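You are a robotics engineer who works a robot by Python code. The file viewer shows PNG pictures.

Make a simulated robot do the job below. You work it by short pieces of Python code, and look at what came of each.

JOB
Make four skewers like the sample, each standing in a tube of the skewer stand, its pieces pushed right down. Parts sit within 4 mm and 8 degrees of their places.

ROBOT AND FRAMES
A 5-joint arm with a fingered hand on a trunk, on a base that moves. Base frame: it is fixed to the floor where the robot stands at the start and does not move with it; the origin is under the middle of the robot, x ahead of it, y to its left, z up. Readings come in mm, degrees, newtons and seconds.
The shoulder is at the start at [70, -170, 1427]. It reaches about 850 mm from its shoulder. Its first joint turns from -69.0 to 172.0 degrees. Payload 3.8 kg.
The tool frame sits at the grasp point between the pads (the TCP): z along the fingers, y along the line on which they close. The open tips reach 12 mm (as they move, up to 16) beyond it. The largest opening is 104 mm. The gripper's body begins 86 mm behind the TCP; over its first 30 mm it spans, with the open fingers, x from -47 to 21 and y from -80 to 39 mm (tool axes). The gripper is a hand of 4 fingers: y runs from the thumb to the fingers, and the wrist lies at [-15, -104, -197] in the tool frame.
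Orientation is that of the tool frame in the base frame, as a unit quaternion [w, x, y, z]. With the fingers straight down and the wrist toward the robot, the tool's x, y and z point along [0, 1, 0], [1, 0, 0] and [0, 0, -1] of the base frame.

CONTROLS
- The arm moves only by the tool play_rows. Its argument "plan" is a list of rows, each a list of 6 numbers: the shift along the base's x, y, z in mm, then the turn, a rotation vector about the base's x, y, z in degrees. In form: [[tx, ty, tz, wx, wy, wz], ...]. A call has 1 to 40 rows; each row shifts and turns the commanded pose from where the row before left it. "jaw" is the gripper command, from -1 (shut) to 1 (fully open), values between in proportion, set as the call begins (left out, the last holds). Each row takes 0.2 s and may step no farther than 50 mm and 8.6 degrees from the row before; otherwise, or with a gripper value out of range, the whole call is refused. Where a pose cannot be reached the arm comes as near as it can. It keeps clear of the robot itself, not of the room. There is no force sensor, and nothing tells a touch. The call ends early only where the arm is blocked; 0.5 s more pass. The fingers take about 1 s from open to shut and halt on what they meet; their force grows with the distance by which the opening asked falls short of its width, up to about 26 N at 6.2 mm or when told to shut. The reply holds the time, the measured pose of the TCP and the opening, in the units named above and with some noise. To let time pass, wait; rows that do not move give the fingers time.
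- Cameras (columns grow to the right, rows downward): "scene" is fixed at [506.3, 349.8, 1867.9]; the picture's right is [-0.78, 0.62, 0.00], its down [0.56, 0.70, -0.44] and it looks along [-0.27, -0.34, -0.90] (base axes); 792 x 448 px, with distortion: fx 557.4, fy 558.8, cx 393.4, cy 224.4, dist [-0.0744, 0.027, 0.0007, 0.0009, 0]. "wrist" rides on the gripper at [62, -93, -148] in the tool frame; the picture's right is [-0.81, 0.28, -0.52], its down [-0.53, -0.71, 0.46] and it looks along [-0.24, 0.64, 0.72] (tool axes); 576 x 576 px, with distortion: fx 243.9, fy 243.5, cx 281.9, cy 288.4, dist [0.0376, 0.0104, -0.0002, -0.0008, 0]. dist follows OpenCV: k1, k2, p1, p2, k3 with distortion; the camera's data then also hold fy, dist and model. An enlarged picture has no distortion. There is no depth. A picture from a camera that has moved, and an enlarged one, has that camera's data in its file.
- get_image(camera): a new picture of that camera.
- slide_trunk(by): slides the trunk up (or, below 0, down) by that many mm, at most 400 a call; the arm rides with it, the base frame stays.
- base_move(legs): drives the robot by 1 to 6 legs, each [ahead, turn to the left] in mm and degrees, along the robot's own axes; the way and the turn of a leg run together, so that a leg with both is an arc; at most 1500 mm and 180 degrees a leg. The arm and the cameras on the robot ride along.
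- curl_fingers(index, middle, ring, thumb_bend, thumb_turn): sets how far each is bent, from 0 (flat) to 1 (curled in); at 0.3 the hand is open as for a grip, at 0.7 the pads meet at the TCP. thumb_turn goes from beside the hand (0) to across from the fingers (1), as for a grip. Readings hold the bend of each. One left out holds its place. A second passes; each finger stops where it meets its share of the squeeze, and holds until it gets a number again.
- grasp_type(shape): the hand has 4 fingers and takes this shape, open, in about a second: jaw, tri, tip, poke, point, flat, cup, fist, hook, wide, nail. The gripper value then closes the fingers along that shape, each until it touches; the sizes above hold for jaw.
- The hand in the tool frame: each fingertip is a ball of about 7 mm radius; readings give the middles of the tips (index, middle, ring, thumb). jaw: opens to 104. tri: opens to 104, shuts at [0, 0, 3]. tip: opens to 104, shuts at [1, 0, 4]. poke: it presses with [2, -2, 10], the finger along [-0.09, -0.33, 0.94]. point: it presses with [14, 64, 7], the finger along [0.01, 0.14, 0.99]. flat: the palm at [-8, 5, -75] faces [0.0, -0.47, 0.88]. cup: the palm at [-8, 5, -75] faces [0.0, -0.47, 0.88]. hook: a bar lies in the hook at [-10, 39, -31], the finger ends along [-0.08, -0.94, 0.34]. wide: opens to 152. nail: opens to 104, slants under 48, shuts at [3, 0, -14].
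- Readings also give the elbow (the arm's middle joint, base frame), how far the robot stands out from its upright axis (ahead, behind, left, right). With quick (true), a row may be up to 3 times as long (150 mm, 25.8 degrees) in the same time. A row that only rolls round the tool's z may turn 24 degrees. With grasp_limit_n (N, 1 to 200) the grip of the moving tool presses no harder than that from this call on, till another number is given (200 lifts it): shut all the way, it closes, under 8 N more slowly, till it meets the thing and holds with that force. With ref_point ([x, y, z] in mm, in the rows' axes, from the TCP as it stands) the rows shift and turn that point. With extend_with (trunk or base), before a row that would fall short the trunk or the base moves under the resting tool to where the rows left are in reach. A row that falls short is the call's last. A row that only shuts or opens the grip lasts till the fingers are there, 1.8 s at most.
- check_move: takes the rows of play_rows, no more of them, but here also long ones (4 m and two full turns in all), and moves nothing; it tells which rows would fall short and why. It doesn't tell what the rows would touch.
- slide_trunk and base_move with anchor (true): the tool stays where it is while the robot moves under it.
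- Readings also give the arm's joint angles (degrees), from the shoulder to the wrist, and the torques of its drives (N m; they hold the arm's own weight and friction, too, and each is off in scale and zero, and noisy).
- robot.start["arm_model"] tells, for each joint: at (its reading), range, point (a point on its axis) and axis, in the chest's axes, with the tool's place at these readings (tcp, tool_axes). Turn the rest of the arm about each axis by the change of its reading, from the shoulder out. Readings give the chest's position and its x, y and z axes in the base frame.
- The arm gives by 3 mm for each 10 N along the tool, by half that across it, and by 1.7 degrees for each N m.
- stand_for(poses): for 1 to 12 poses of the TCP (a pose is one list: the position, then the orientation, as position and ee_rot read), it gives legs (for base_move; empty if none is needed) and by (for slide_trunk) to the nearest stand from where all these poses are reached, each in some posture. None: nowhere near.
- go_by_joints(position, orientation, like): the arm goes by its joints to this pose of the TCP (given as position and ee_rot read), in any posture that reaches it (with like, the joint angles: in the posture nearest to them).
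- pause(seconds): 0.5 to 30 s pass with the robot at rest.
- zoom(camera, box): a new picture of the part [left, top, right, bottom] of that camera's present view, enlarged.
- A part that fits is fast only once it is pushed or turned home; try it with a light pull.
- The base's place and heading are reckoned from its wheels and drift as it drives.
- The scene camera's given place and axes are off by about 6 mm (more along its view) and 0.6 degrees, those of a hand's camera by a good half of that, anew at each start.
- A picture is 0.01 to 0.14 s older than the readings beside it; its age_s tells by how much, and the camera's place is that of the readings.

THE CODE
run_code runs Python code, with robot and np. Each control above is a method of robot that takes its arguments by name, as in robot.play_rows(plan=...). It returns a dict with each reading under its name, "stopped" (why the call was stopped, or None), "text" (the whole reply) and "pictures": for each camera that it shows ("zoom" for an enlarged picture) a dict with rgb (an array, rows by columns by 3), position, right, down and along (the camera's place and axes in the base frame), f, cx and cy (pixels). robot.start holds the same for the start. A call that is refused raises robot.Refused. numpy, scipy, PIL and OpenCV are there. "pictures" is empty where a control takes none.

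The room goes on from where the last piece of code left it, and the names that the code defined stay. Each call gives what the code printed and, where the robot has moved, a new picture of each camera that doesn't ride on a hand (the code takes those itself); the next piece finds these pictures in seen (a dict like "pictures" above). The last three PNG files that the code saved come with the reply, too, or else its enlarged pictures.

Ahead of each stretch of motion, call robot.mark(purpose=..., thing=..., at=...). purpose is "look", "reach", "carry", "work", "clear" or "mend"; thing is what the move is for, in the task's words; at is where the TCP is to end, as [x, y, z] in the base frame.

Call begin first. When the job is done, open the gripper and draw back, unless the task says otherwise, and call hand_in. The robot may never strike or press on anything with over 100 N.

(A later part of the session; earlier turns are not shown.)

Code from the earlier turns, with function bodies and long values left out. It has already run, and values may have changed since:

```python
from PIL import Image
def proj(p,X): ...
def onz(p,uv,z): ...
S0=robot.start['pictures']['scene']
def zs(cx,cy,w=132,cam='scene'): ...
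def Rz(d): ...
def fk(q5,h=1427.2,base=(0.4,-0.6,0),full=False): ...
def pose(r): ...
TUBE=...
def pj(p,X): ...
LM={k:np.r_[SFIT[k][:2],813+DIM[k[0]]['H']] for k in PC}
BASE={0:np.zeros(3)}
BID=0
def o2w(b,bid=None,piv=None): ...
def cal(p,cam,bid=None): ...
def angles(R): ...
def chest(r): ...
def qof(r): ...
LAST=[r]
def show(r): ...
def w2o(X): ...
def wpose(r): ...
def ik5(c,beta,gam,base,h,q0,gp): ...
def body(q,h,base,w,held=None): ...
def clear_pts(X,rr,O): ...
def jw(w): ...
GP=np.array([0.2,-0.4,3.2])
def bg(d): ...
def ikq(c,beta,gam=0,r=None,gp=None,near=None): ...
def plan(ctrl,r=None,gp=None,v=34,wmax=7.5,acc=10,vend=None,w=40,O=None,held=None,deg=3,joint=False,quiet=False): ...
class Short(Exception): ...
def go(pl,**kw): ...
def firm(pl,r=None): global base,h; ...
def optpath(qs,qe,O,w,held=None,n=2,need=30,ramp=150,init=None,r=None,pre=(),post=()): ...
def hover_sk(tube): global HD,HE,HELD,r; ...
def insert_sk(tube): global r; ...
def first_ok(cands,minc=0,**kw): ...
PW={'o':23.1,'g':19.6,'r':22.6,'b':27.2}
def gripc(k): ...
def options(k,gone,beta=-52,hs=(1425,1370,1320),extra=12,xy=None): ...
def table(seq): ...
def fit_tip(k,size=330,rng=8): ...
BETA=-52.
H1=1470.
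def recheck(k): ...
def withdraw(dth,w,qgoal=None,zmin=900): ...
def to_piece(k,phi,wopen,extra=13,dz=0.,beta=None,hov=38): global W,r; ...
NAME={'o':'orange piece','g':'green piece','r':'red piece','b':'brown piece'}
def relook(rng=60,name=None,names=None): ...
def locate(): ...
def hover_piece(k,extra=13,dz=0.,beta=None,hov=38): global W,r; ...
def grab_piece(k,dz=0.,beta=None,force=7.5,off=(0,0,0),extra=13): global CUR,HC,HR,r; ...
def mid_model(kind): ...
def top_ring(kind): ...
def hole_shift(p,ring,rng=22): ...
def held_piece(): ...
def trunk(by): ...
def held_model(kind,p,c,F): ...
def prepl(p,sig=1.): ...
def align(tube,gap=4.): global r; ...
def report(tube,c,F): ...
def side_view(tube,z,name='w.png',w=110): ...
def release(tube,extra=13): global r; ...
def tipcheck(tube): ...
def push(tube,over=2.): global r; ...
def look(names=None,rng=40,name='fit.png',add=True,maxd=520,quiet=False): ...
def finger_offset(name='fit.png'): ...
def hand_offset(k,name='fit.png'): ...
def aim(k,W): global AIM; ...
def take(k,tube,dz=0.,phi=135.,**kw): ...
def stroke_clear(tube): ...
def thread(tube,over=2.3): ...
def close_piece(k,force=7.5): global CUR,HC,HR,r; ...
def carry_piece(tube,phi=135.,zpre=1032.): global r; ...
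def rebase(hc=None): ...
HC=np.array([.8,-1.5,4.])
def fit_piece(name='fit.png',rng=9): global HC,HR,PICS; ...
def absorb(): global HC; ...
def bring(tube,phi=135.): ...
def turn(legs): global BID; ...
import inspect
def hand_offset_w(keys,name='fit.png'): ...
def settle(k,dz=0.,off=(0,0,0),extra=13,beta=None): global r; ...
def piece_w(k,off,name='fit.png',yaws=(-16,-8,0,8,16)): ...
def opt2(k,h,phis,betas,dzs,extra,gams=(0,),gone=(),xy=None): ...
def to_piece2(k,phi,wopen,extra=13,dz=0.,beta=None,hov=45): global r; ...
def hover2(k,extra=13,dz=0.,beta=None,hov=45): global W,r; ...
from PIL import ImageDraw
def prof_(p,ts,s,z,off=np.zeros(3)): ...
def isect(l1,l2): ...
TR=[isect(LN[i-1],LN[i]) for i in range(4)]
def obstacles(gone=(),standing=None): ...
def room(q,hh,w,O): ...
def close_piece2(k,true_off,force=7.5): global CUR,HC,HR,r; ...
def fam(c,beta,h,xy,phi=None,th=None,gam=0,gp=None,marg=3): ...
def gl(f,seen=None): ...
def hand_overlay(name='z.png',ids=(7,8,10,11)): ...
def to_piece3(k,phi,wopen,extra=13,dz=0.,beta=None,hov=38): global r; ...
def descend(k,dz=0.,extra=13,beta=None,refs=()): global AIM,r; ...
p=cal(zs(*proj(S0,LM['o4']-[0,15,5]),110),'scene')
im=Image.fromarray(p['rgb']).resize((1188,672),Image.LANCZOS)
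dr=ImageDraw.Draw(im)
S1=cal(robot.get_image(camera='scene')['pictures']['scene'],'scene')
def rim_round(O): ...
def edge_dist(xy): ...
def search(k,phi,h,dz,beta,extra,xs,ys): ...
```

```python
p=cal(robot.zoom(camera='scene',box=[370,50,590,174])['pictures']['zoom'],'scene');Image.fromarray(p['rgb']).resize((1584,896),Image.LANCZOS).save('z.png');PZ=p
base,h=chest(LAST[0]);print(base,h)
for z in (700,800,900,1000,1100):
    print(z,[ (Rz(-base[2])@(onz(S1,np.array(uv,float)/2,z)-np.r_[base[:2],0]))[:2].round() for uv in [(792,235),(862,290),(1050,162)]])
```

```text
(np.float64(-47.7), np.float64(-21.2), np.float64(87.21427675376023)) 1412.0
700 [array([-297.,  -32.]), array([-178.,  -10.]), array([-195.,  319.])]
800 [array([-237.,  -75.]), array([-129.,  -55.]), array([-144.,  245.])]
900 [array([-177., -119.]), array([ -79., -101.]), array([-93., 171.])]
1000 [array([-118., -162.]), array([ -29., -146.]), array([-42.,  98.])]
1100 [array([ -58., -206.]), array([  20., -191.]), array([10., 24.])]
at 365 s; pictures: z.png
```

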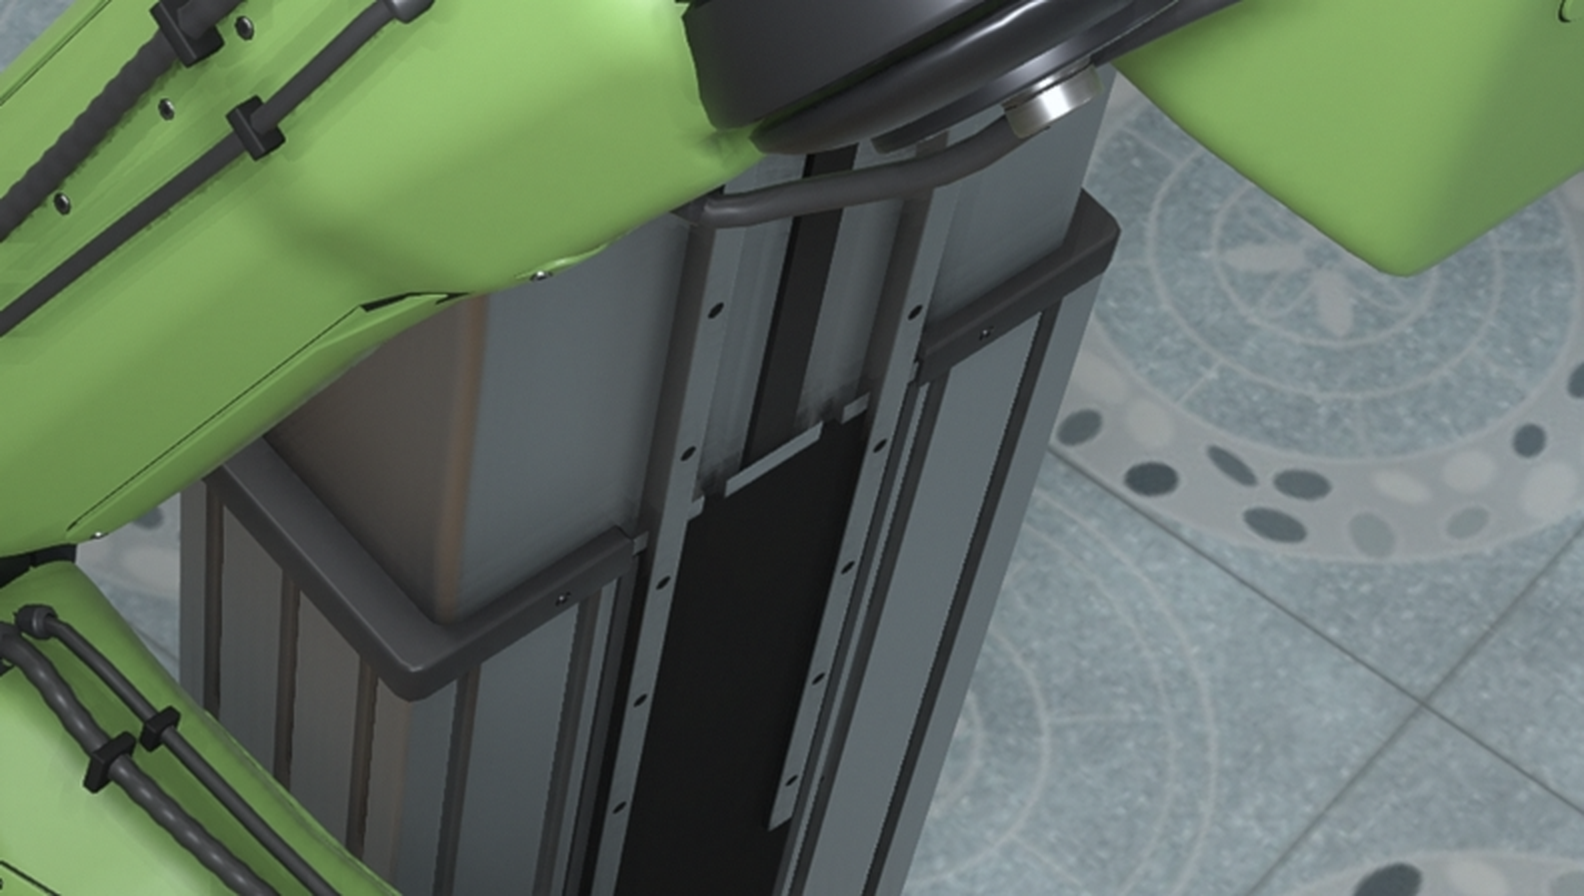

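```python
def one(k,phi,h,dz,beta,extra,xy):
    O=rim_round(obstacles([k]));A,t_=o2w(BASE[BID]);out=[]
    for ph,th,q in fam(w2o(gripc(k)+[0,0,dz]),beta,h,xy,phi=phi-BASE[BID][2],marg=5):
        X,rr,ID=body(q,h,(*xy,th),round(PW[k[0]]+extra));a_,b_=clear_pts(X@A.T+t_,rr,O);out.append((round(th),q,round(float(b_[0]),1),b_[1],int(ID[b_[2]])))
    return out
for xy in [(-170,10),(-200,10),(-170,40),(-200,40),(-170,70),(-200,70),(-150,70),(-150,100)]:
    for phi in (67,72,77):print(xy,phi,one('o4',phi,1412,1.5,-52,11,xy))
print()
for xy in [(-200,10),(-180,60),(-128,117),(-100,60),(-68,42),(-80,10),(-48,-21)]:
    for phi in (135,143):print('tube4',xy,phi,[(round(t),q) for _,t,q in fam(w2o([*TUBE[4],1016]),-52,H1,xy,phi=phi-BASE[BID][2])])
```

```text
(-170, 10) 67 [(21, array([-33.7,  -5.7,  94.2,  -0. , -70.2]), 5.4, 'rim', 3)]
(-170, 10) 72 [(26, array([-35.7,  -1.3,  95.1,   1.1, -66. ]), 3.7, 'rim', 3)]
(-170, 10) 77 [(30, array([-37.8,   2.8,  95.5,   2.8, -62.3]), 2.1, 'rim', 3)]
(-200, 10) 67 [(20, array([-29.6,  -4. ,  92.9,  -2.8, -68.8]), 5.4, 'rim', 3)]
(-200, 10) 72 [(25, array([-31.9,   0.8,  94. ,  -1.6, -64.1]), 3.7, 'rim', 3)]
(-200, 10) 77 [(30, array([-34.2,   5.2,  94.5,   0.4, -59.8]), 2.0, 'rim', 3)]
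(-170, 40) 67 [(21, array([-35. ,  -1.2,  94.9,   0.6, -65.9]), 5.4, 'rim', 3)]
(-170, 40) 72 [(25, array([-37.2,   3. ,  95.4,   2.4, -62.1]), 3.6, 'rim', 3)]
(-170, 40) 77 [(29, array([-39.3,   6.9,  95.3,   4.6, -58.7]), 2.0, 'rim', 3)]
(-200, 40) 67 [(20, array([-31. ,   0.5,  93.7,  -2.1, -64.3]), 5.4, 'rim', 3)]
(-200, 40) 72 [(25, array([-33.5,   5.1,  94.2,  -0.2, -60. ]), 3.7, 'rim', 3)]
(-200, 40) 77 [(29, array([-35.9,   9.3,  94.2,   2.3, -56.2]), 2.0, 'rim', 3)]
(-170, 70) 67 [(20, array([-36.2,   3.3,  95.1,   1.6, -61.8]), 5.4, 'rim', 3)]
(-170, 70) 72 [(24, array([-38.4,   7.3,  95.1,   3.9, -58.3]), 3.7, 'rim', 3)]
(-170, 70) 77 [(28, array([-40.6,  11. ,  94.6,   6.7, -55.3]), 2.1, 'rim', 3)]
(-200, 70) 67 [(20, array([-32.4,   5. ,  93.9,  -1. , -60. ]), 5.4, 'rim', 3)]
(-200, 70) 72 [(24, array([-34.9,   9.3,  94. ,   1.5, -56. ]), 3.7, 'rim', 3)]
(-200, 70) 77 [(28, array([-37.3,  13.3,  93.6,   4.5, -52.7]), 2.0, 'rim', 3)]
(-150, 70) 67 [(20, array([-38.7,   2.2,  95.7,   3.6, -62.9]), 5.4, 'rim', 3)]
(-150, 70) 72 [(24, array([-40.8,   5.9,  95.6,   5.8, -59.6]), 3.6, 'rim', 3)]
(-150, 70) 77 [(28, array([-42.8,   9.4,  95.1,   8.4, -56.9]), 2.1, 'rim', 3)]
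(-150, 100) 67 [(19, array([-39.6,   6.6,  95.4,   4.8, -58.9]), 5.4, 'rim', 3)]
(-150, 100) 72 [(23, array([-41.7,  10.2,  94.9,   7.5, -56.1]), 3.6, 'rim', 3)]
(-150, 100) 77 [(27, array([-43.8,  13.5,  94. ,  10.6, -53.7]), 2.0, 'rim', 3)]

tube4 (-200, 10) 135 [(85, array([-32.6,  42.5, 113.8, -19.6, -24. ]))]
tube4 (-200, 10) 143 [(87, array([-36.8,  49.9, 111.3, -10.4, -20.1]))]
tube4 (-180, 60) 135 [(81, array([-37.5,  38.7, 119. , -19.1, -30.1]))]
tube4 (-180, 60) 143 [(83, array([-41.3,  46.6, 116.7, -10.6, -26. ]))]
tube4 (-128, 117) 135 [(79, array([-45.5,  28.4, 125.9, -18.3, -42.3]))]
tube4 (-128, 117) 143 [(81, array([-48.8,  37.2, 124.2, -11.5, -37.6]))]
tube4 (-100, 60) 135 [(84, array([-39. ,  21.3, 125.5, -25.4, -45.9]))]
tube4 (-100, 60) 143 [(87, array([-43.2,  31.3, 124.4, -18.8, -39. ]))]
tube4 (-68, 42) 135 [(86, array([-36.9,  13.4, 126.1, -28.4, -52.6]))]
tube4 (-68, 42) 143 [(90, array([-41.5,  24.4, 125.7, -22.7, -44. ]))]
tube4 (-80, 10) 135 [(88, array([-32. ,  16.6, 123.4, -30.8, -48.6]))]
tube4 (-80, 10) 143 [(92, array([-37.3,  28.1, 123.1, -24.3, -39.3]))]
tube4 (-48, -21) 135 [(89, array([-26.8,   8.5, 121.9, -34.6, -56.1]))]
tube4 (-48, -21) 143 [(95, array([-32.9,  22. , 122.7, -29. , -43.6]))]
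at 365 s; pictures: none, as the robot has not moved
```

```python
for xy in [(-185,70),(-190,85)]:
    for phi in (63,66):
        print(xy,phi,one('o4',phi,1412,1.5,-51,11,xy))
th,q=one('o4',65,1412,1.5,-51,11,(-188,80))[0][:2];print(th,q)
pl=plan([{'q':q}],joint=True)
qq=q+np.array([0,-4,0,0,0]);pl=plan([{'q':qq}],joint=True)
qh,_=ik5(w2o(gripc('o4')+[0,0,40]),-51,0,(-188,80,th),1412,q,GP);print(qh);pl=plan([{'q':qh}],joint=True)
```

```text
(-185, 70) 63 [(17, array([-32.6,   1. ,  94.9,  -2.4, -63. ]), 6.8, 'rim', 3)]
(-185, 70) 66 [(20, array([-34. ,   3.7,  95.2,  -1.3, -60.4]), 5.7, 'rim', 3)]
(-190, 85) 63 [(17, array([-32.5,   3.6,  94.7,  -2.4, -60.5]), 6.8, 'rim', 3)]
(-190, 85) 66 [(19, array([-34. ,   6.3,  94.9,  -1.1, -58. ]), 5.7, 'rim', 3)]
19 [-33.5   4.5  94.9  -1.6 -59.6]
rows 8 ikerr 0.00 jmarg 20 end q [-33.5   4.5  94.9  -1.6 -59.6] ang [133.7 -51.    0. ] clear None [] robust 2 | every row is in reach
rows 9 ikerr 0.00 jmarg 20 end q [-33.5   0.5  94.9  -1.6 -59.6] ang [128.7 -48.6  -3.5] clear None [] robust 2 | every row is in reach
[-37.2   6.  105.   -7.9 -58.4]
rows 7 ikerr 0.00 jmarg 20 end q [-37.2   6.  105.   -7.9 -58.4] ang [134.2 -51.    0. ] clear None [] robust 2 | every row is in reach
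at 365 s; pictures: scene
```

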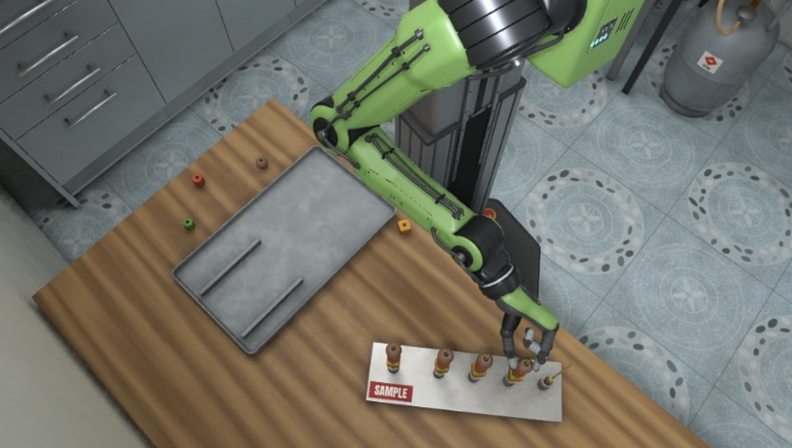

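```python
def leg_poses(b0,legs,n=40):
    x,y,t=b0;out=[]
    for L_,d_ in legs:
        for i in range(n):
            tm=np.radians(t+d_/n/2);x+=L_/n*np.cos(tm);y+=L_/n*np.sin(tm);t+=d_/n;out.append((x,y,t))
    return out
def sweep_legs(legs,q,O,w,held=None):
    base,h=chest(LAST[0]);A,t_=o2w(BASE[BID]);cl=(1e9,);col=1e9
    for b in leg_poses(base,legs):
        X,rr,ID=body(q,h,b,w,held);tt,oo=clear_pts(X@A.T+t_,rr,O)
        if oo[0]<cl[0]:cl=(round(float(oo[0]),1),oo[1],int(ID[oo[2]]),np.round(b))
        col=min(col,min(edge_dist(np.array(b[:2])+Rz(b[2])[:2,:2]@c) for c in np.array([[-150,128],[-150,-128],[-55,128],[-55,-128.]])))
    return cl,round(col),np.round(b,1)
def legs_to(xy,th,back):
    base,h=chest(LAST[0]);d=np.array(xy)-base[:2];hd=np.degrees(np.arctan2(*(d[::-1]*(-1 if back else 1))));L_=float(np.linalg.norm(d))
    return [[0,round(float(hd-base[2]),1)],[round(-L_ if back else L_),0],[0,round(float(th-hd),1)]]
th,qg=one('o4',65,1412,1.5,-51,11,(-190,85))[0][:2]
legs=legs_to((-190,85),th,True);print(legs)
w=release(3)
pl=withdraw(legs[0][1],w,qg);sw=sweep_legs(legs,pl['q'],obstacles(),w);print(sw);assert sw[0][0]>25
robot.mark(purpose='clear',thing='skewer',at=[float(v) for v in pl['p']]);r=go(pl)
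sw=sweep_legs(legs,qof(r),obstacles(),w);assert sw[0][0]>22
robot.mark(purpose='reach',thing=NAME['o'],at=[float(v) for v in w2o(gripc('o4'))])
r=turn(legs);W,o=relook(60,'look.png')
```

```text
[[0, -123.9], [-178, 0], [0, 55.7]]
t 366.1 stop None tcp [232.6 336.1 958.3] ang [135.8 -51.5   0.7] w 39.5 q [-34.4  20.7 123.9 -29.3 -45.1] chest [-47.7 -21.   87.2] 1412.0 tq [-0.5, 3.27, 6.02, 0.71, 0.16]
withdraw 0 400 931.1526623107187 [-41.4  11.9 122.2 -19.9 -54.6] sweep (28.2, 'stack2', 0, -12) (5.0, 'stack3', 3, 0, 122.7) [5, 6, 8, 11, 14, 18, 21, 25, 29, 33, 39] 2
((28.2, 'stack2', 0, array([-48., -21.,  75.])), 71, array([-190.4,   85.3,   19. ]))
t 367.6 stop None tcp [199.6 290.7 931.2] ang [136.5 -52.1   0.2] w 39.6 q [-41.4  11.9 121.9 -19.8 -54.7] chest [-47.5 -21.1  87.2] 1412.0 tq [-3.06, 1.46, 6.35, 0.66, 0.19]
   miss [ 1.79 -1.11 -2.08] [-0.02 -0.13 -0.02]
t 376.5 stop None tcp [194.1 -23.3 931.5] ang [ 70.4 -52.1   0. ] w 39.6 q [-41.4  11.9 121.8 -19.7 -54.7] chest [-192.7   73.4   21.2] 1411.9 tq [-3.1, 1.96, 5.89, 0.82, 0.2]
seen [('o4', True)]
base [-0.77  0.53  0.14] res 1.4
at 376 s; pictures: scene, look.png
```

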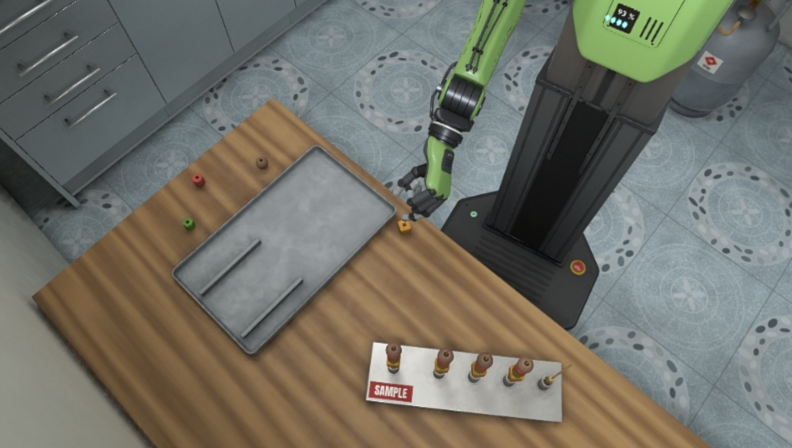

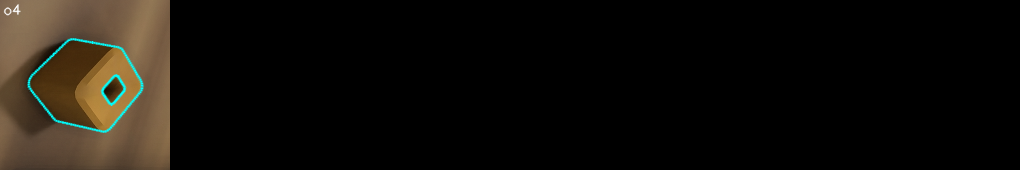

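```python
_obst=obstacles
def obstacles(gone=(),standing=None): return rim_round(_obst(gone,standing))
base,h=chest(LAST[0]);A,t_=o2w(BASE[BID])
for beta in (-52,-50,-48):
    q,e=ikq(gripc('o4')+[0,0,1.5],beta);print(beta,q,'phi %.1f'%angles(A@fk(q,h,base)[1])[0],room(q,h,34,obstacles(['o4'])))
AIM=hand_offset('o4','fit0.png')
robot.mark(purpose='reach',thing=NAME['o'],at=[float(v) for v in w2o(gripc('o4'))])
hover2('o4',11,1.5,-50,36);AIM=hand_offset('o4')
```

```text
-52 [-34.5   5.7  94.5   0.6 -59.5] phi 68.2 {3: (5.1, 'rim'), 4: (14.2, 'rim')}
-50 [-34.5   5.8  95.7  -2.1 -57.6] phi 67.2 {3: (5.4, 'rim'), 4: (14.5, 'rim')}
-48 [-34.4   6.   96.9  -4.8 -55.7] phi 66.2 {3: (5.8, 'rim'), 4: (14.8, 'rim')}
fingers off the readings [-1.7  0.1 -0.8] 0.34 [np.float64(0.89)]
hand offset [-0.7  0.1  1.5] wrist res 0.3 scene res 0.7 [np.float64(0.67)]
rows 7 ikerr 0.00 jmarg 22 end q [-37.7   7.1 105.   -8.2 -56.7] ang [ 67.8 -50.   -0. ] clear (21.8, 'o4', 0, 80, 41.5) [100, 92, 83, 75, 67, 60, 52, 44, 36, 29, 22] robust 2 | every row is in reach
t 378.1 stop None tcp [178.7 -27.7 852.1] ang [ 67.7 -50.3  -0. ] w 34.8 q [-37.8   7.2 104.8  -7.5 -56.8] chest [-192.8   73.3   21.1] 1411.9 tq [-3.04, 0.94, 5.47, 0.82, 0.17]
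   miss [-1.5  -1.82 -0.12] [-0.1  -0.29  0.08]
[[0.3, 23.7, 3.3], [-9.3, -4.5, -47.0], [-25.2, -7.2, -54.7], [0.2, -24.9, 2.9]]
seen [('o4', True)]
base [-0.9   0.78  0.23] res 0.6
fingers off the readings [0.9 0.2 0.3] 0.13 [np.float64(1.0)]
hand offset [ 0.9  0.3 -0. ] wrist res 0.1 scene res 0.2 [np.float64(0.94)]
at 378 s; pictures: scene, fit0.png, look.png, fit.png
```

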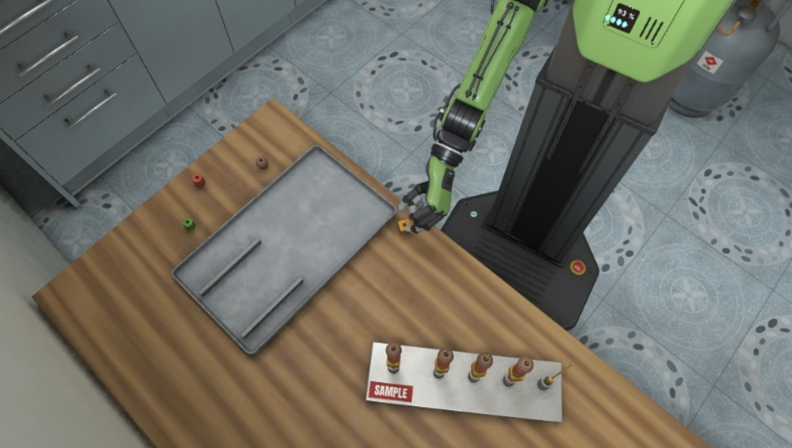

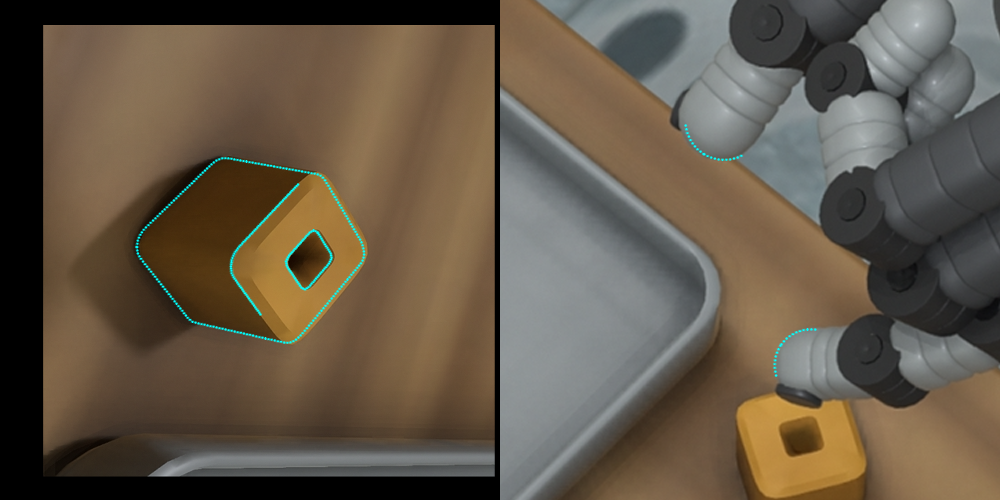

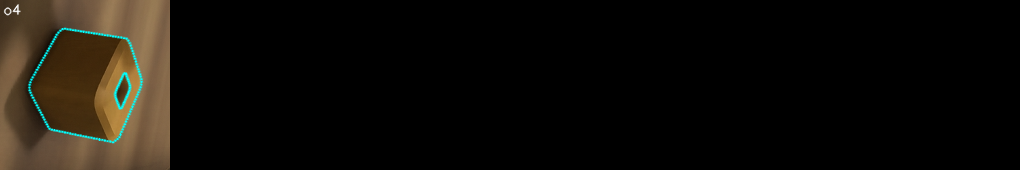

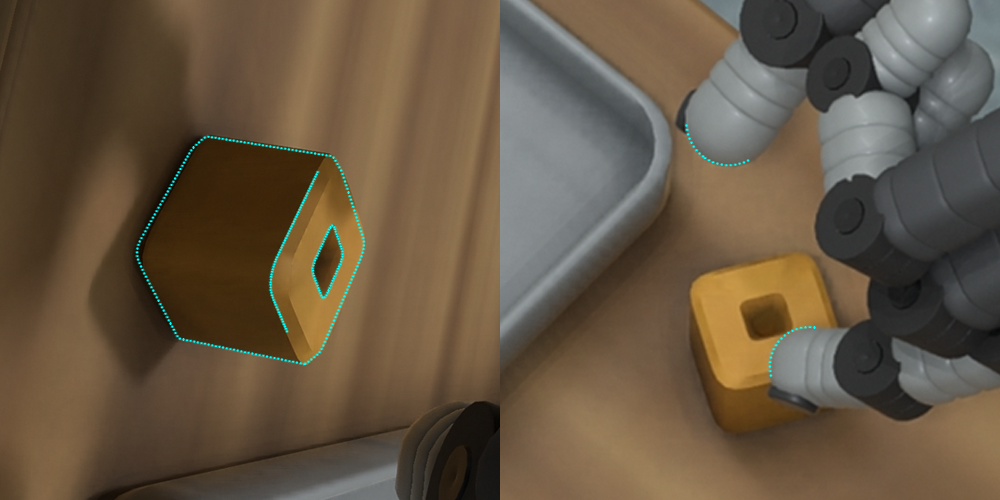

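```python
e=descend('o4',dz=1.2,extra=11,beta=-50)
AIM=hand_offset('o4');P_,R_=wpose(r);f=np.array(r['fingertips']);e=Rz(-angles(R_)[0])@(P_+R_@(f[0]+f[3])/2+AIM-gripc('o4'));print(e)
assert abs(e[0])<3.5 and abs(e[1])<2.8 and -1.5<e[2]<3.5
close_piece('o4');print(bg(HR[:,2]),HC-GP)
```

```text
rows 5 ikerr 0.00 jmarg 28 end q [-34.5   5.9  95.7  -2.  -57.6] ang [ 67.3 -50.    0. ] clear (5.5, 'rim', 3, 63, 5.2) [24, 21, 18, 15, 12, 10, 8, 6, 6, 6, 6] robust 2 | every row is in reach
t 379.6 stop None tcp [182.  -27.1 815.4] ang [ 67.1 -49.8   0.2] w 34.8 q [-34.4   5.9  95.9  -2.6 -57.5] chest [-192.9   73.3   21.1] 1411.9 tq [-2.01, 1.18, 5.33, 0.67, 0.17]
   miss [ 2.51 -0.17 -0.55] [-0.01  0.27 -0.09]
o4 dist 188 [ 0.2 -0.1  0.7] [np.float64(0.93)]
hand offset [ 0.7 -0.1  0.6] [('o4', 0.0)]
off: along the pinch, across, up [ 0.3 -2.4  0.1]
fingers off the readings [-1.6  0.3  0.1] 0.19 [np.float64(1.0)]
hand offset [-1.1 -0.1  1. ] wrist res 0.3 scene res 0.7 [np.float64(0.92)]
[-0.3 -0.7  1.7]
t 380.7 stop None tcp [182.2 -27.1 815.3] ang [ 67.1 -49.8   0.2] w 21.7 q [-34.4   5.9  95.9  -2.6 -57.5] chest [-192.8   73.4   21.1] 1411.9 tq [-2.0, 0.83, 5.23, 0.77, 0.16]
[[0.9, 15.0, 2.8], [-9.2, -3.6, -48.5], [-25.6, -7.2, -57.4], [0.0, -19.3, 2.6]]
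gripped: gap 20.0 tilts [0.  0.4] in hand [ 3.  -0.7  2.9] [np.float64(0.87)]
(-49.75306861040498, 0.17611324915742246) [ 2.8 -0.3 -0.3]
at 381 s; pictures: scene, fit.png, fit0.png
```

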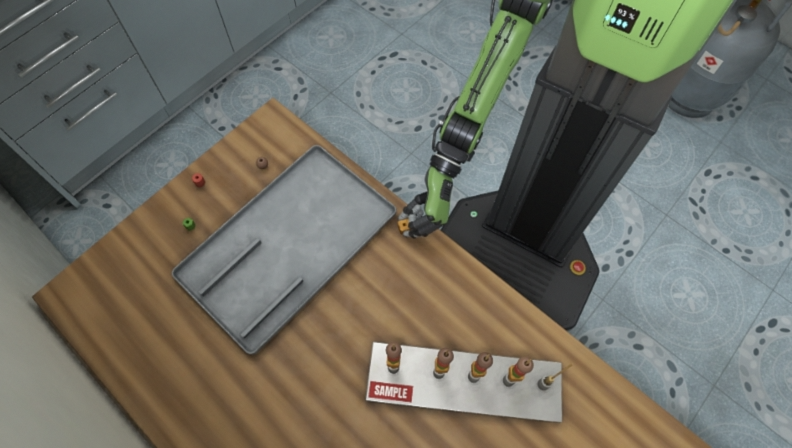

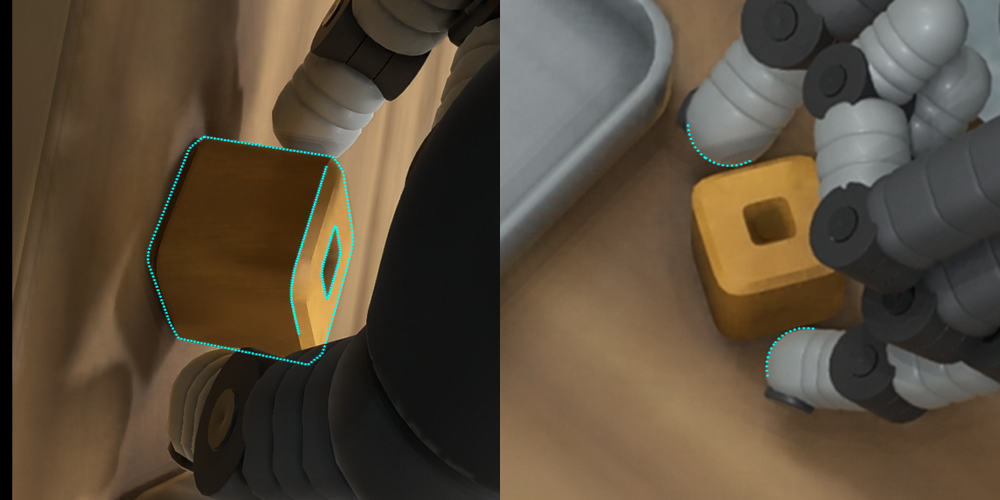

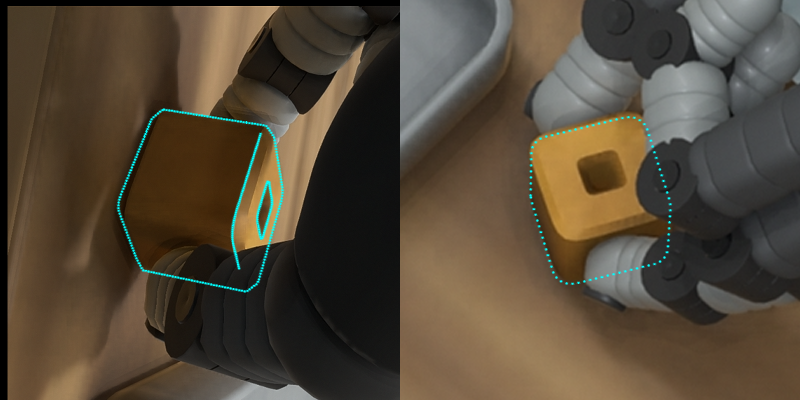

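```python
d,b=bring(4)
```

```text
tip 4 [182.7 386.6 999.3] lean [-0.3  0.5] 10.8
piece yaw in the hand -0
heading 80.9 [-39.4  43.8 119.4 -18.5 -24.4]
t 381.9 stop None tcp [180.2 -26.6 873.5] ang [ 67.1 -49.8   0.2] w 19.1 q [-34.3   5.9  95.8  -2.6 -57.5] chest [-191.7   73.9   21.1] 1468.8 tq [-2.47, 1.01, 5.6, 0.67, 0.2]
rows 10 ikerr 0.00 jmarg 23 end q [-42.7  53.2 120.4 -13.  -19.7] ang [ 83.1 -49.8   0.2] clear (43.4, 'rim', 30, 1, 53.2) [44, 48, 63, 82, 101, 120, 139, 156, 172, 187, 201] robust 1 | every row is in reach
   centred [ 0.  -0.1  0.1  0.2  0.6] half width [2.4 1.  0.7 0.9]
sweep (17.9, 'rod4', 30, 60)
t 384.2 stop None tcp [ 269.4  -96.7 1036.9] ang [ 82.2 -50.   -0.2] w 19.1 q [-42.2  53.3 119.9 -12.8 -19.4] chest [-191.8   73.7   21.1] 1468.7 tq [0.14, 6.26, 4.23, 0.54, 0.16]
   miss [ 3.8  -1.66  0.71] [ 0.23 -0.32 -0.37]
t 387.1 stop None tcp [ 186.4  386.  1036.6] ang [142.2 -50.1  -0.1] w 19.1 q [-42.1  53.2 119.8 -12.9 -19.5] chest [-192.    73.7   80.9] 1468.5 tq [-0.04, 7.19, 4.07, 0.61, 0.2]
[[0.1, 16.1, 4.1], [-7.2, -3.4, -57.7], [-25.1, -5.2, -66.4], [1.0, -18.3, 2.7]]
rebase [2.1 4.6] 0.63
piece [ 186.1  393.  1033.1] tilt [-0.2  0.1] yaw 144 in hand [ 2.6 -0.7  2.3] [-50.1  -0.4] 0.39 [74. 80.] hole 0.63 side view differs by 1.8 mm
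absorbed [-1.6  0.4  0.8] in hand [ 2.2 -2.2  2.8]
   middle off the tip [3.4 6.4] bottom [ 3.4  6.4 22.6]
rows 4 ikerr 0.00 jmarg 24 end q [-41.   45.5 118.8 -14.8 -24.3] ang [137.8 -50.1  -0.4] clear (14.8, 'rod4', 3, 80, 207.6) [31, 29, 27, 25, 23, 22, 20, 19, 17, 16, 15] robust 2 | every row is in reach
t 388.3 stop None tcp [ 183.3  382.1 1018.2] ang [137.4 -50.3  -0.3] w 19.1 q [-40.8  45.5 118.7 -15.  -24.3] chest [-191.7   73.3   80.9] 1468.5 tq [0.17, 6.27, 4.75, 0.65, 0.15]
   miss [ 0.21  2.34 -0.09] [ 0.05 -0.15 -0.24]
[[0.1, 16.1, 4.1], [-7.2, -3.4, -57.7], [-25.1, -5.2, -66.4], [1.0, -18.3, 2.7]]
piece [ 182.8  386.9 1015.3] tilt [-0.3  0. ] yaw 140 in hand [ 2.8 -3.5  1.2] [-50.   -0.7] 0.35 [69. 81.] hole 0.64 side view differs by 0.5 mm
   middle off the tip [0.1 0.3] bottom [0.2 0.3 4.8]
at 388 s; pictures: scene, fit1.png, fit.png
```

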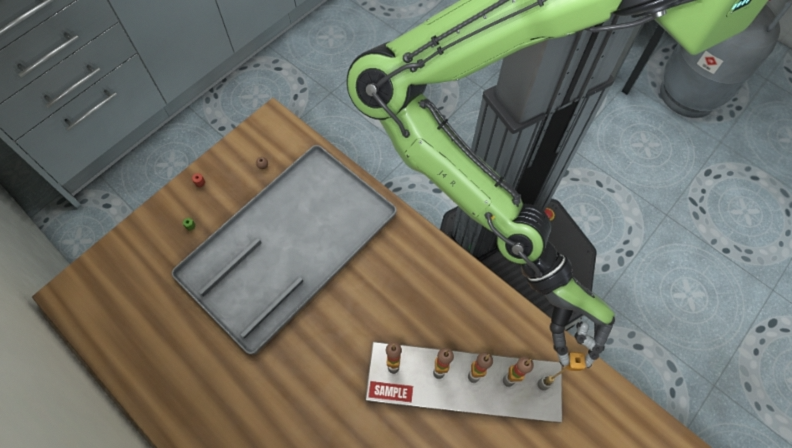

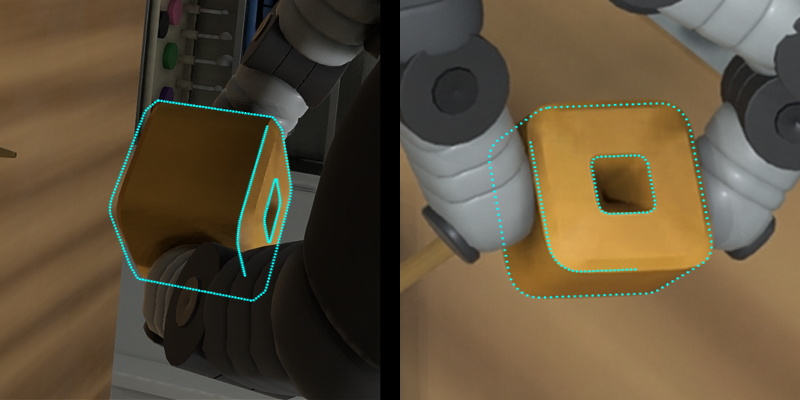

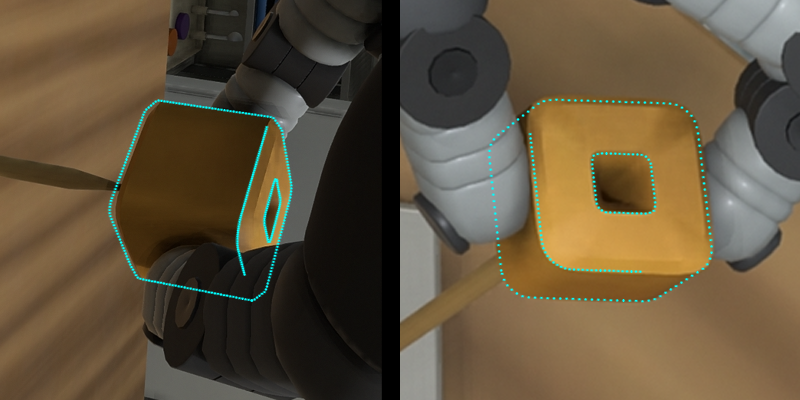

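```python
c=thread(4)
```

```text
off 0.3 room (10.7, 'stack3', 4, 0)
t 390.4 stop None tcp [182.6 381.  890.2] ang [137.4 -50.3  -0.6] w 19.0 q [-40.8  45.6 118.9 -15.1 -24.3] chest [-193.6   74.4   80.9] 1338.8 tq [-0.84, 5.37, 3.39, 0.2, 0.2]
[[0.1, 16.1, 4.1], [-7.2, -3.4, -57.7], [-25.1, -5.2, -66.4], [-0.4, -17.5, 2.8]]
piece [181.7 387.2 887.5] tilt [-1.5  0.8] yaw 141 in hand [ 2.1 -2.3  1.6] [-49.8  -3.1] 0.33 [70. 83.] hole 0.61 side view differs by 0.7 mm
at 390 s; pictures: scene, fit.png, w.png
```

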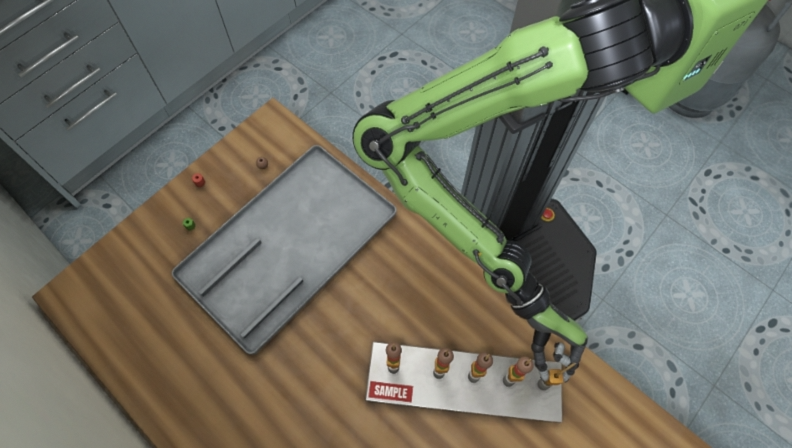

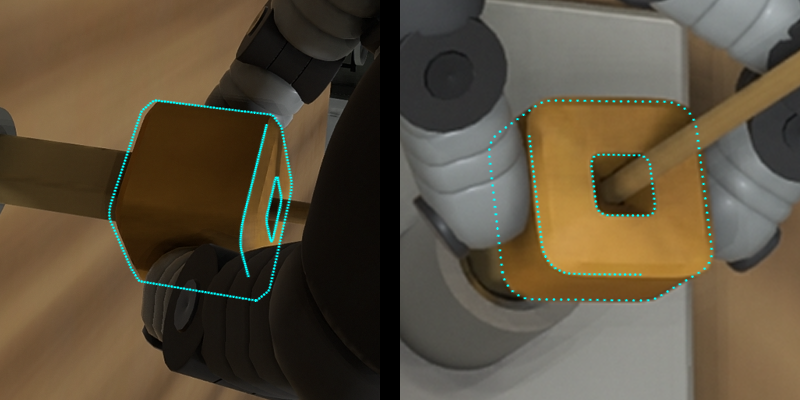

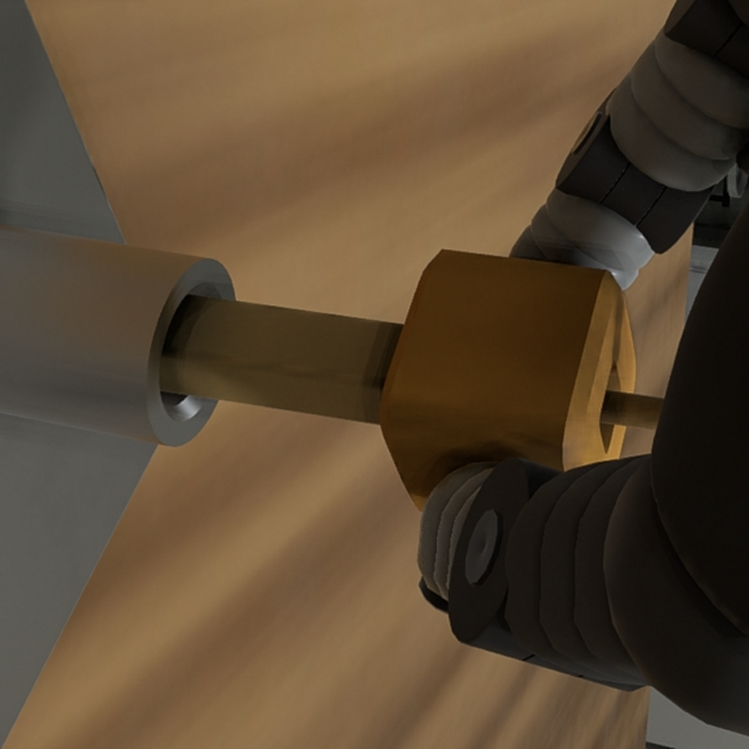

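```python
print(recheck('g2'),recheck('r1'),recheck('b3'))
for xy in [(-100,30),(-80,10),(-65,0)]:
    print(xy,'edge',round(edge_dist(np.array(xy))))
    for phi in (74,80):print('  g2',phi,one('g2',phi,1339,.5,-52,13,xy))
    for phi in (55,65,75):print('  r1',phi,one('r1',phi,1362,0,-52,13,xy))
    for phi in (55,70,85):print('  b3',phi,one('b3',phi,1385,-.3,-52,13,xy))
    print('  tube4',[(round(t),q) for _,t,q in fam(w2o([*TUBE[4],1016]),-52,H1,xy,phi=136-BASE[BID][2])])
```

```text
scene g2 [0.1 0.  0. ] 1.0 4.7
scene r1 [ 0.   0.2 -0. ] 1.0 4.6
scene b3 [ 0.1  0.  -0. ] 1.0 3.5
True True True
(-100, 30) edge 222
  g2 74 [(35, array([-24.9,  53.2,  51.3,  30.8,  -8.2]), 7.7, 'rim', 2)]
  g2 80 [(39, array([-26.1,  53.5,  41.6,  42.6,  -8.8]), 9.0, 'rim', 2)]
  r1 55 [(21, array([-19.4,  47.1,  59.4,  15.2, -12.3]), 46.6, 'b3', 16)]
  r1 65 [(27, array([-23.6,  49.9,  49.1,  31.4, -11.2]), 49.6, 'b3', 12)]
  r1 75 [(37, array([-23.1,  49. ,  22.3,  57.5, -11.9]), 50.6, 'b3', 12)]
  b3 55 [(10, array([-28.1,  36.8,  80.6,   7.7, -27.5]), 4.2, 'rim', 2)]
  b3 70 [(17, array([-35.2,  43.7,  71.6,  26.1, -24.4]), 4.6, 'rim', 2)]
  b3 85 [(27, array([-39.9,  46.2,  56.6,  47.6, -25.3]), 7.2, 'rim', 2)]
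  tube4 [(86, array([-36.1,  21.8, 124.3, -27.2, -44.7]))]
(-80, 10) edge 206
  g2 74 [(32, array([-26.7,  52.5,  61.8,  23.5, -10.3]), 7.7, 'rim', 2)]
  g2 80 [(35, array([-28.7,  53.7,  55.4,  33.3, -10.5]), 9.0, 'rim', 2)]
  r1 55 [(19, array([-21. ,  45.2,  67.4,  10.1, -15.2]), 46.6, 'b3', 16)]
  r1 65 [(23, array([-25.8,  49. ,  59.7,  24.6, -13.5]), 49.5, 'b3', 12)]
  r1 75 [(29, array([-28.8,  50.6,  47.2,  41.7, -13.7]), 50.6, 'b3', 12)]
  b3 55 [(8, array([-29.9,  34.1,  85. ,   5.6, -30.9]), 4.2, 'rim', 2)]
  b3 70 [(16, array([-37.2,  41.9,  77.2,  22.8, -27.2]), 4.7, 'rim', 2)]
  b3 85 [(25, array([-42.3,  45.5,  64.7,  42.3, -27.6]), 7.2, 'rim', 2)]
  tube4 [(88, array([-33.3,  17.1, 124. , -30. , -48.4]))]
(-65, 0) edge 193
  g2 74 [(30, array([-27.8,  51.8,  67.2,  20. , -11.8]), 7.8, 'rim', 2)]
  g2 80 [(33, array([-30. ,  53.4,  61.7,  29.2, -11.9]), 9.0, 'rim', 2)]
  r1 55 [(17, array([-22. ,  44. ,  71.7,   7.6, -17.1]), 46.6, 'b3', 16)]
  r1 65 [(22, array([-27.1,  48.3,  64.9,  21.5, -15. ]), 49.5, 'b3', 12)]
  r1 75 [(27, array([-30.6,  50.5,  54.5,  37.2, -15.1]), 50.6, 'b3', 12)]
  b3 55 [(7, array([-31.3,  32.6,  87.4,   4.8, -32.9]), 4.2, 'rim', 2)]
  b3 70 [(15, array([-38.5,  40.7,  80.1,  21.5, -28.9]), 4.6, 'rim', 2)]
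  b3 85 [(23, array([-43.9,  44.8,  68.6,  40.1, -29.1]), 7.2, 'rim', 2)]
  tube4 [(89, array([-31.7,  13.4, 123.9, -31.5, -51.7]))]
at 390 s; pictures: 2571_zoom.png, 2572_zoom.png, 2573_zoom.png
```

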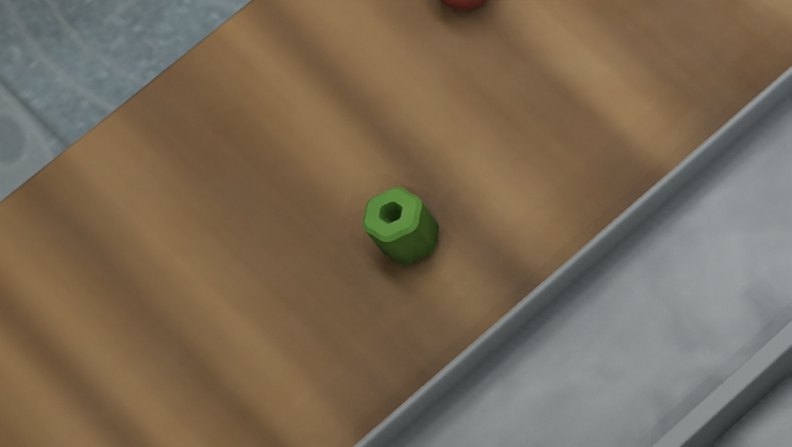

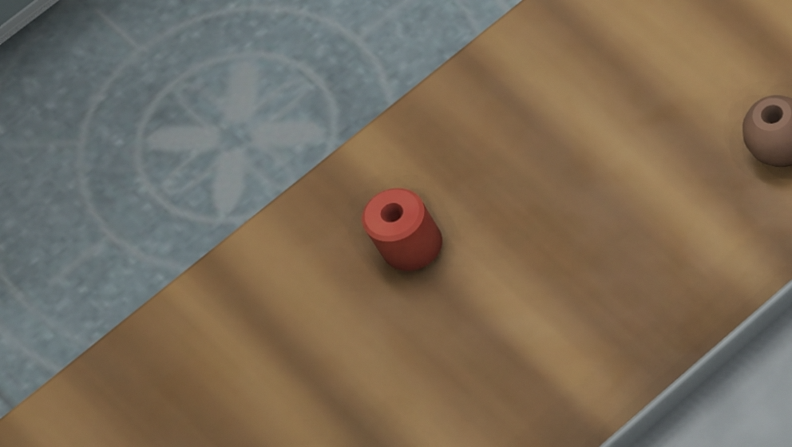

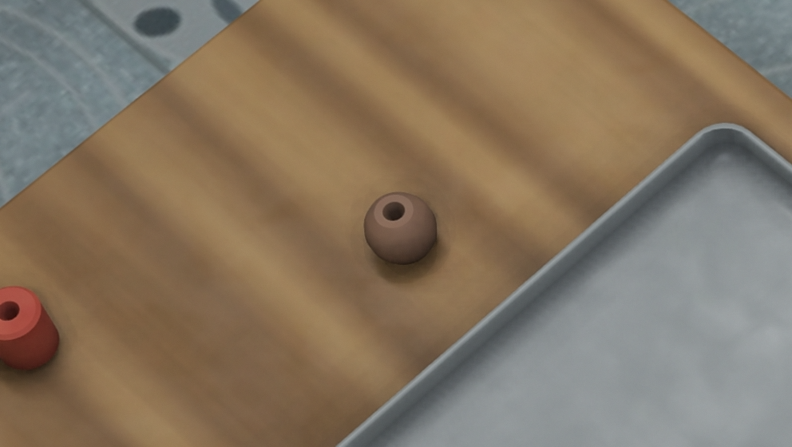

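```python
XY=(-68,4)
th,qg=one('g2',79,1339,.5,-52,13,XY)[0][:2]
legs=legs_to(XY,th-1,False);print(legs)
w=release(4)
pl=withdraw(legs[0][1],w,qg);sw=sweep_legs(legs,pl['q'],obstacles(),w);print(sw);assert sw[0][0]>25 and sw[1]>60
robot.mark(purpose='clear',thing='skewer',at=[float(v) for v in pl['p']]);r=go(pl)
sw=sweep_legs(legs,qof(r),obstacles(),w);assert sw[0][0]>22
robot.mark(purpose='reach',thing=NAME['g'],at=[float(v) for v in w2o(gripc('g2'))])
r=turn(legs);W,o=relook(60,'look.png')
base,h=chest(LAST[0]);A,t_=o2w(BASE[BID])
for hov in (0,20,38):
    q,e=ikq(gripc('g2')+[0,0,.5+hov],-52);print(hov,q,'phi %.1f'%angles(A@fk(q,h,base)[1])[0],room(q,h-hov,33,obstacles(['g2'])))
```

```text
[[0, -110.2], [144, 0], [0, 61.3]]
t 391.8 stop None tcp [183.6 380.9 888.7] ang [137.5 -50.2  -0.4] w 36.6 q [-40.8  45.5 118.7 -14.9 -24.4] chest [-193.1   74.5   80.9] 1338.7 tq [-0.26, 5.92, 4.83, 0.56, 0.15]
withdraw 0 410 900 [-53.7  52.8 123.   -0.9 -32. ] sweep (45.5, 'stack4', 3, 0) (1.0, 'stack4', 3, 2, 77.7) [1, 1, 2, 4, 7, 10, 15, 21, 28, 36, 46] 2
((53.2, 'stack3', 3, array([-193.,   74.,   75.])), 156, array([-67.5,   4.1,  32. ]))
t 393.6 stop None tcp [123.4 331.2 902.7] ang [155.7 -51.8  -0.3] w 36.6 q [-53.5  52.8 123.2  -1.3 -31.6] chest [-193.1   73.1   80.9] 1337.7 tq [-1.83, 5.43, 4.29, 0.72, 0.2]
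   miss [-0.26  0.05  0.57] [-0.08  0.22 -0.37]
t 402.3 stop None tcp [344.  -32.2 901.4] ang [111.4 -52.   -0.4] w 36.6 q [-53.6  53.2 123.1  -0.8 -31.5] chest [-62.8   8.2  36.2] 1336.6 tq [-1.16, 5.58, 4.6, 0.65, 0.17]
seen []
0 [-32.2  54.6  53.   41.6 -12.4] phi 87.0 {1: (11.4, 'rim'), 2: (10.9, 'rim')}
20 [-34.8  58.   53.6  45.8 -11.7] phi 91.9 {1: (13.2, 'rim'), 2: (12.7, 'rim')}
38 [-36.9  60.9  53.6  50.1 -11.4] phi 96.4 {2: (14.7, 'rim')}
at 402 s; pictures: scene
```

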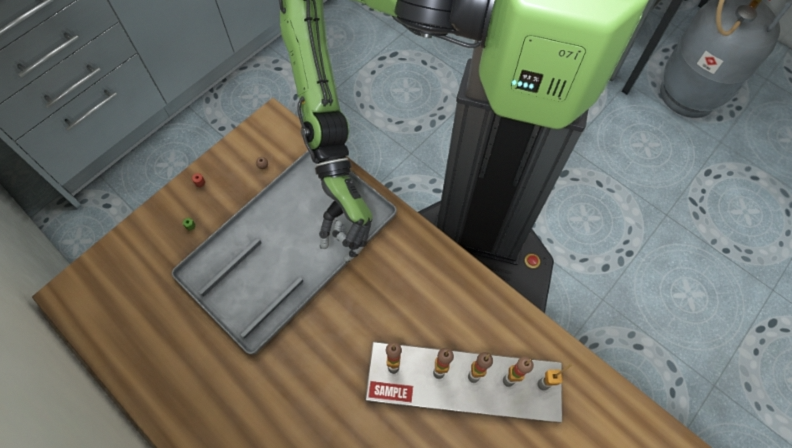

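```python
p=zs(*proj(S0,np.r_[TUBE[4]+[20,-20],920]),110);Image.fromarray(p['rgb']).save('z.png')
q,e=ikq(gripc('g2')+[0,0,.5],-49);print(q,'phi %.1f'%angles(A@fk(q,h,base)[1])[0],room(q,h,33,obstacles(['g2'])))
def hover3(k,extra=13,dz=0.,beta=None,hov=36):
    global r,W
    beta=beta or BETA;r=LAST[0];g=gripc(k)+[0,0,dz];w=round(PW[k[0]]+extra);O=obstacles()
    qe,e=ikq(g+[0,0,hov],beta);assert e<.3
    pl=plan([{'q':qe}],O=O,w=w,joint=True,vend=6)
    if pl['cl'][0]<min(28,pl['prof'][-1]-1):pl=plan(optpath(qof(r),qe,O,w,n=2,need=40,ramp=150)+[{'q':qe}],O=O,w=w,joint=True,vend=6)
    pl=firm(pl);assert pl['cl'][0]>min(18,pl['prof'][-1]-2)
    r=show(robot.play_rows(plan=pl['rows'],jaw=jw(w)));d=pose(r)[0]-pl['p'];print('miss',d)
    if np.linalg.norm(d)>9 or r['stopped']:print(r['text']);raise Short()
    W,o=relook(45,'look.png')
hover3('g2',13,.5,-49)
AIM=hand_offset('g2')
```

```text
[-33.7  55.9  55.8  37.9  -8.4] phi 85.1 {1: (12.1, 'rim'), 2: (11.6, 'rim')}
rows 15 ikerr 0.00 jmarg 12 end q [-38.2  62.2  55.8  46.9  -7.8] ang [ 94.6 -49.   -0. ] clear (-1.7, 'rail', 0, 52, 19.3) [72, 51, 39, 25, 25, 2, 7, 6, 13, 9, 22] robust 2 | every row is in reach
rows 16 ikerr 0.00 jmarg 12 end q [-38.2  62.2  55.8  46.9  -7.8] ang [ 94.6 -49.   -0. ] clear (22.0, 'g2', 3, 79, 40.3) [72, 59, 51, 47, 49, 44, 43, 40, 39, 32, 22] robust 2 | every row is in reach
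t 406.6 stop None tcp [ 532.3 -319.1  851.5] ang [ 94.4 -49.1  -0. ] w 33.9 q [-38.3  62.1  56.1  46.6  -8.1] chest [-62.6   8.3  36.1] 1336.6 tq [0.12, 11.97, 0.25, 0.31, 0.16]
miss [0.2 1.8 0.4]
seen [('g2', True), ('r1', False)]
base [-0.69  2.68 -0.48] res 1.6
fingers off the readings [-4.2 -3.3 -0. ] 0.18 [np.float64(0.86)]
hand offset [-3.4 -2.7  1.7] wrist res 0.3 scene res 0.9 [np.float64(0.92)]
at 407 s; pictures: scene, z.png, look.png, fit.png
```

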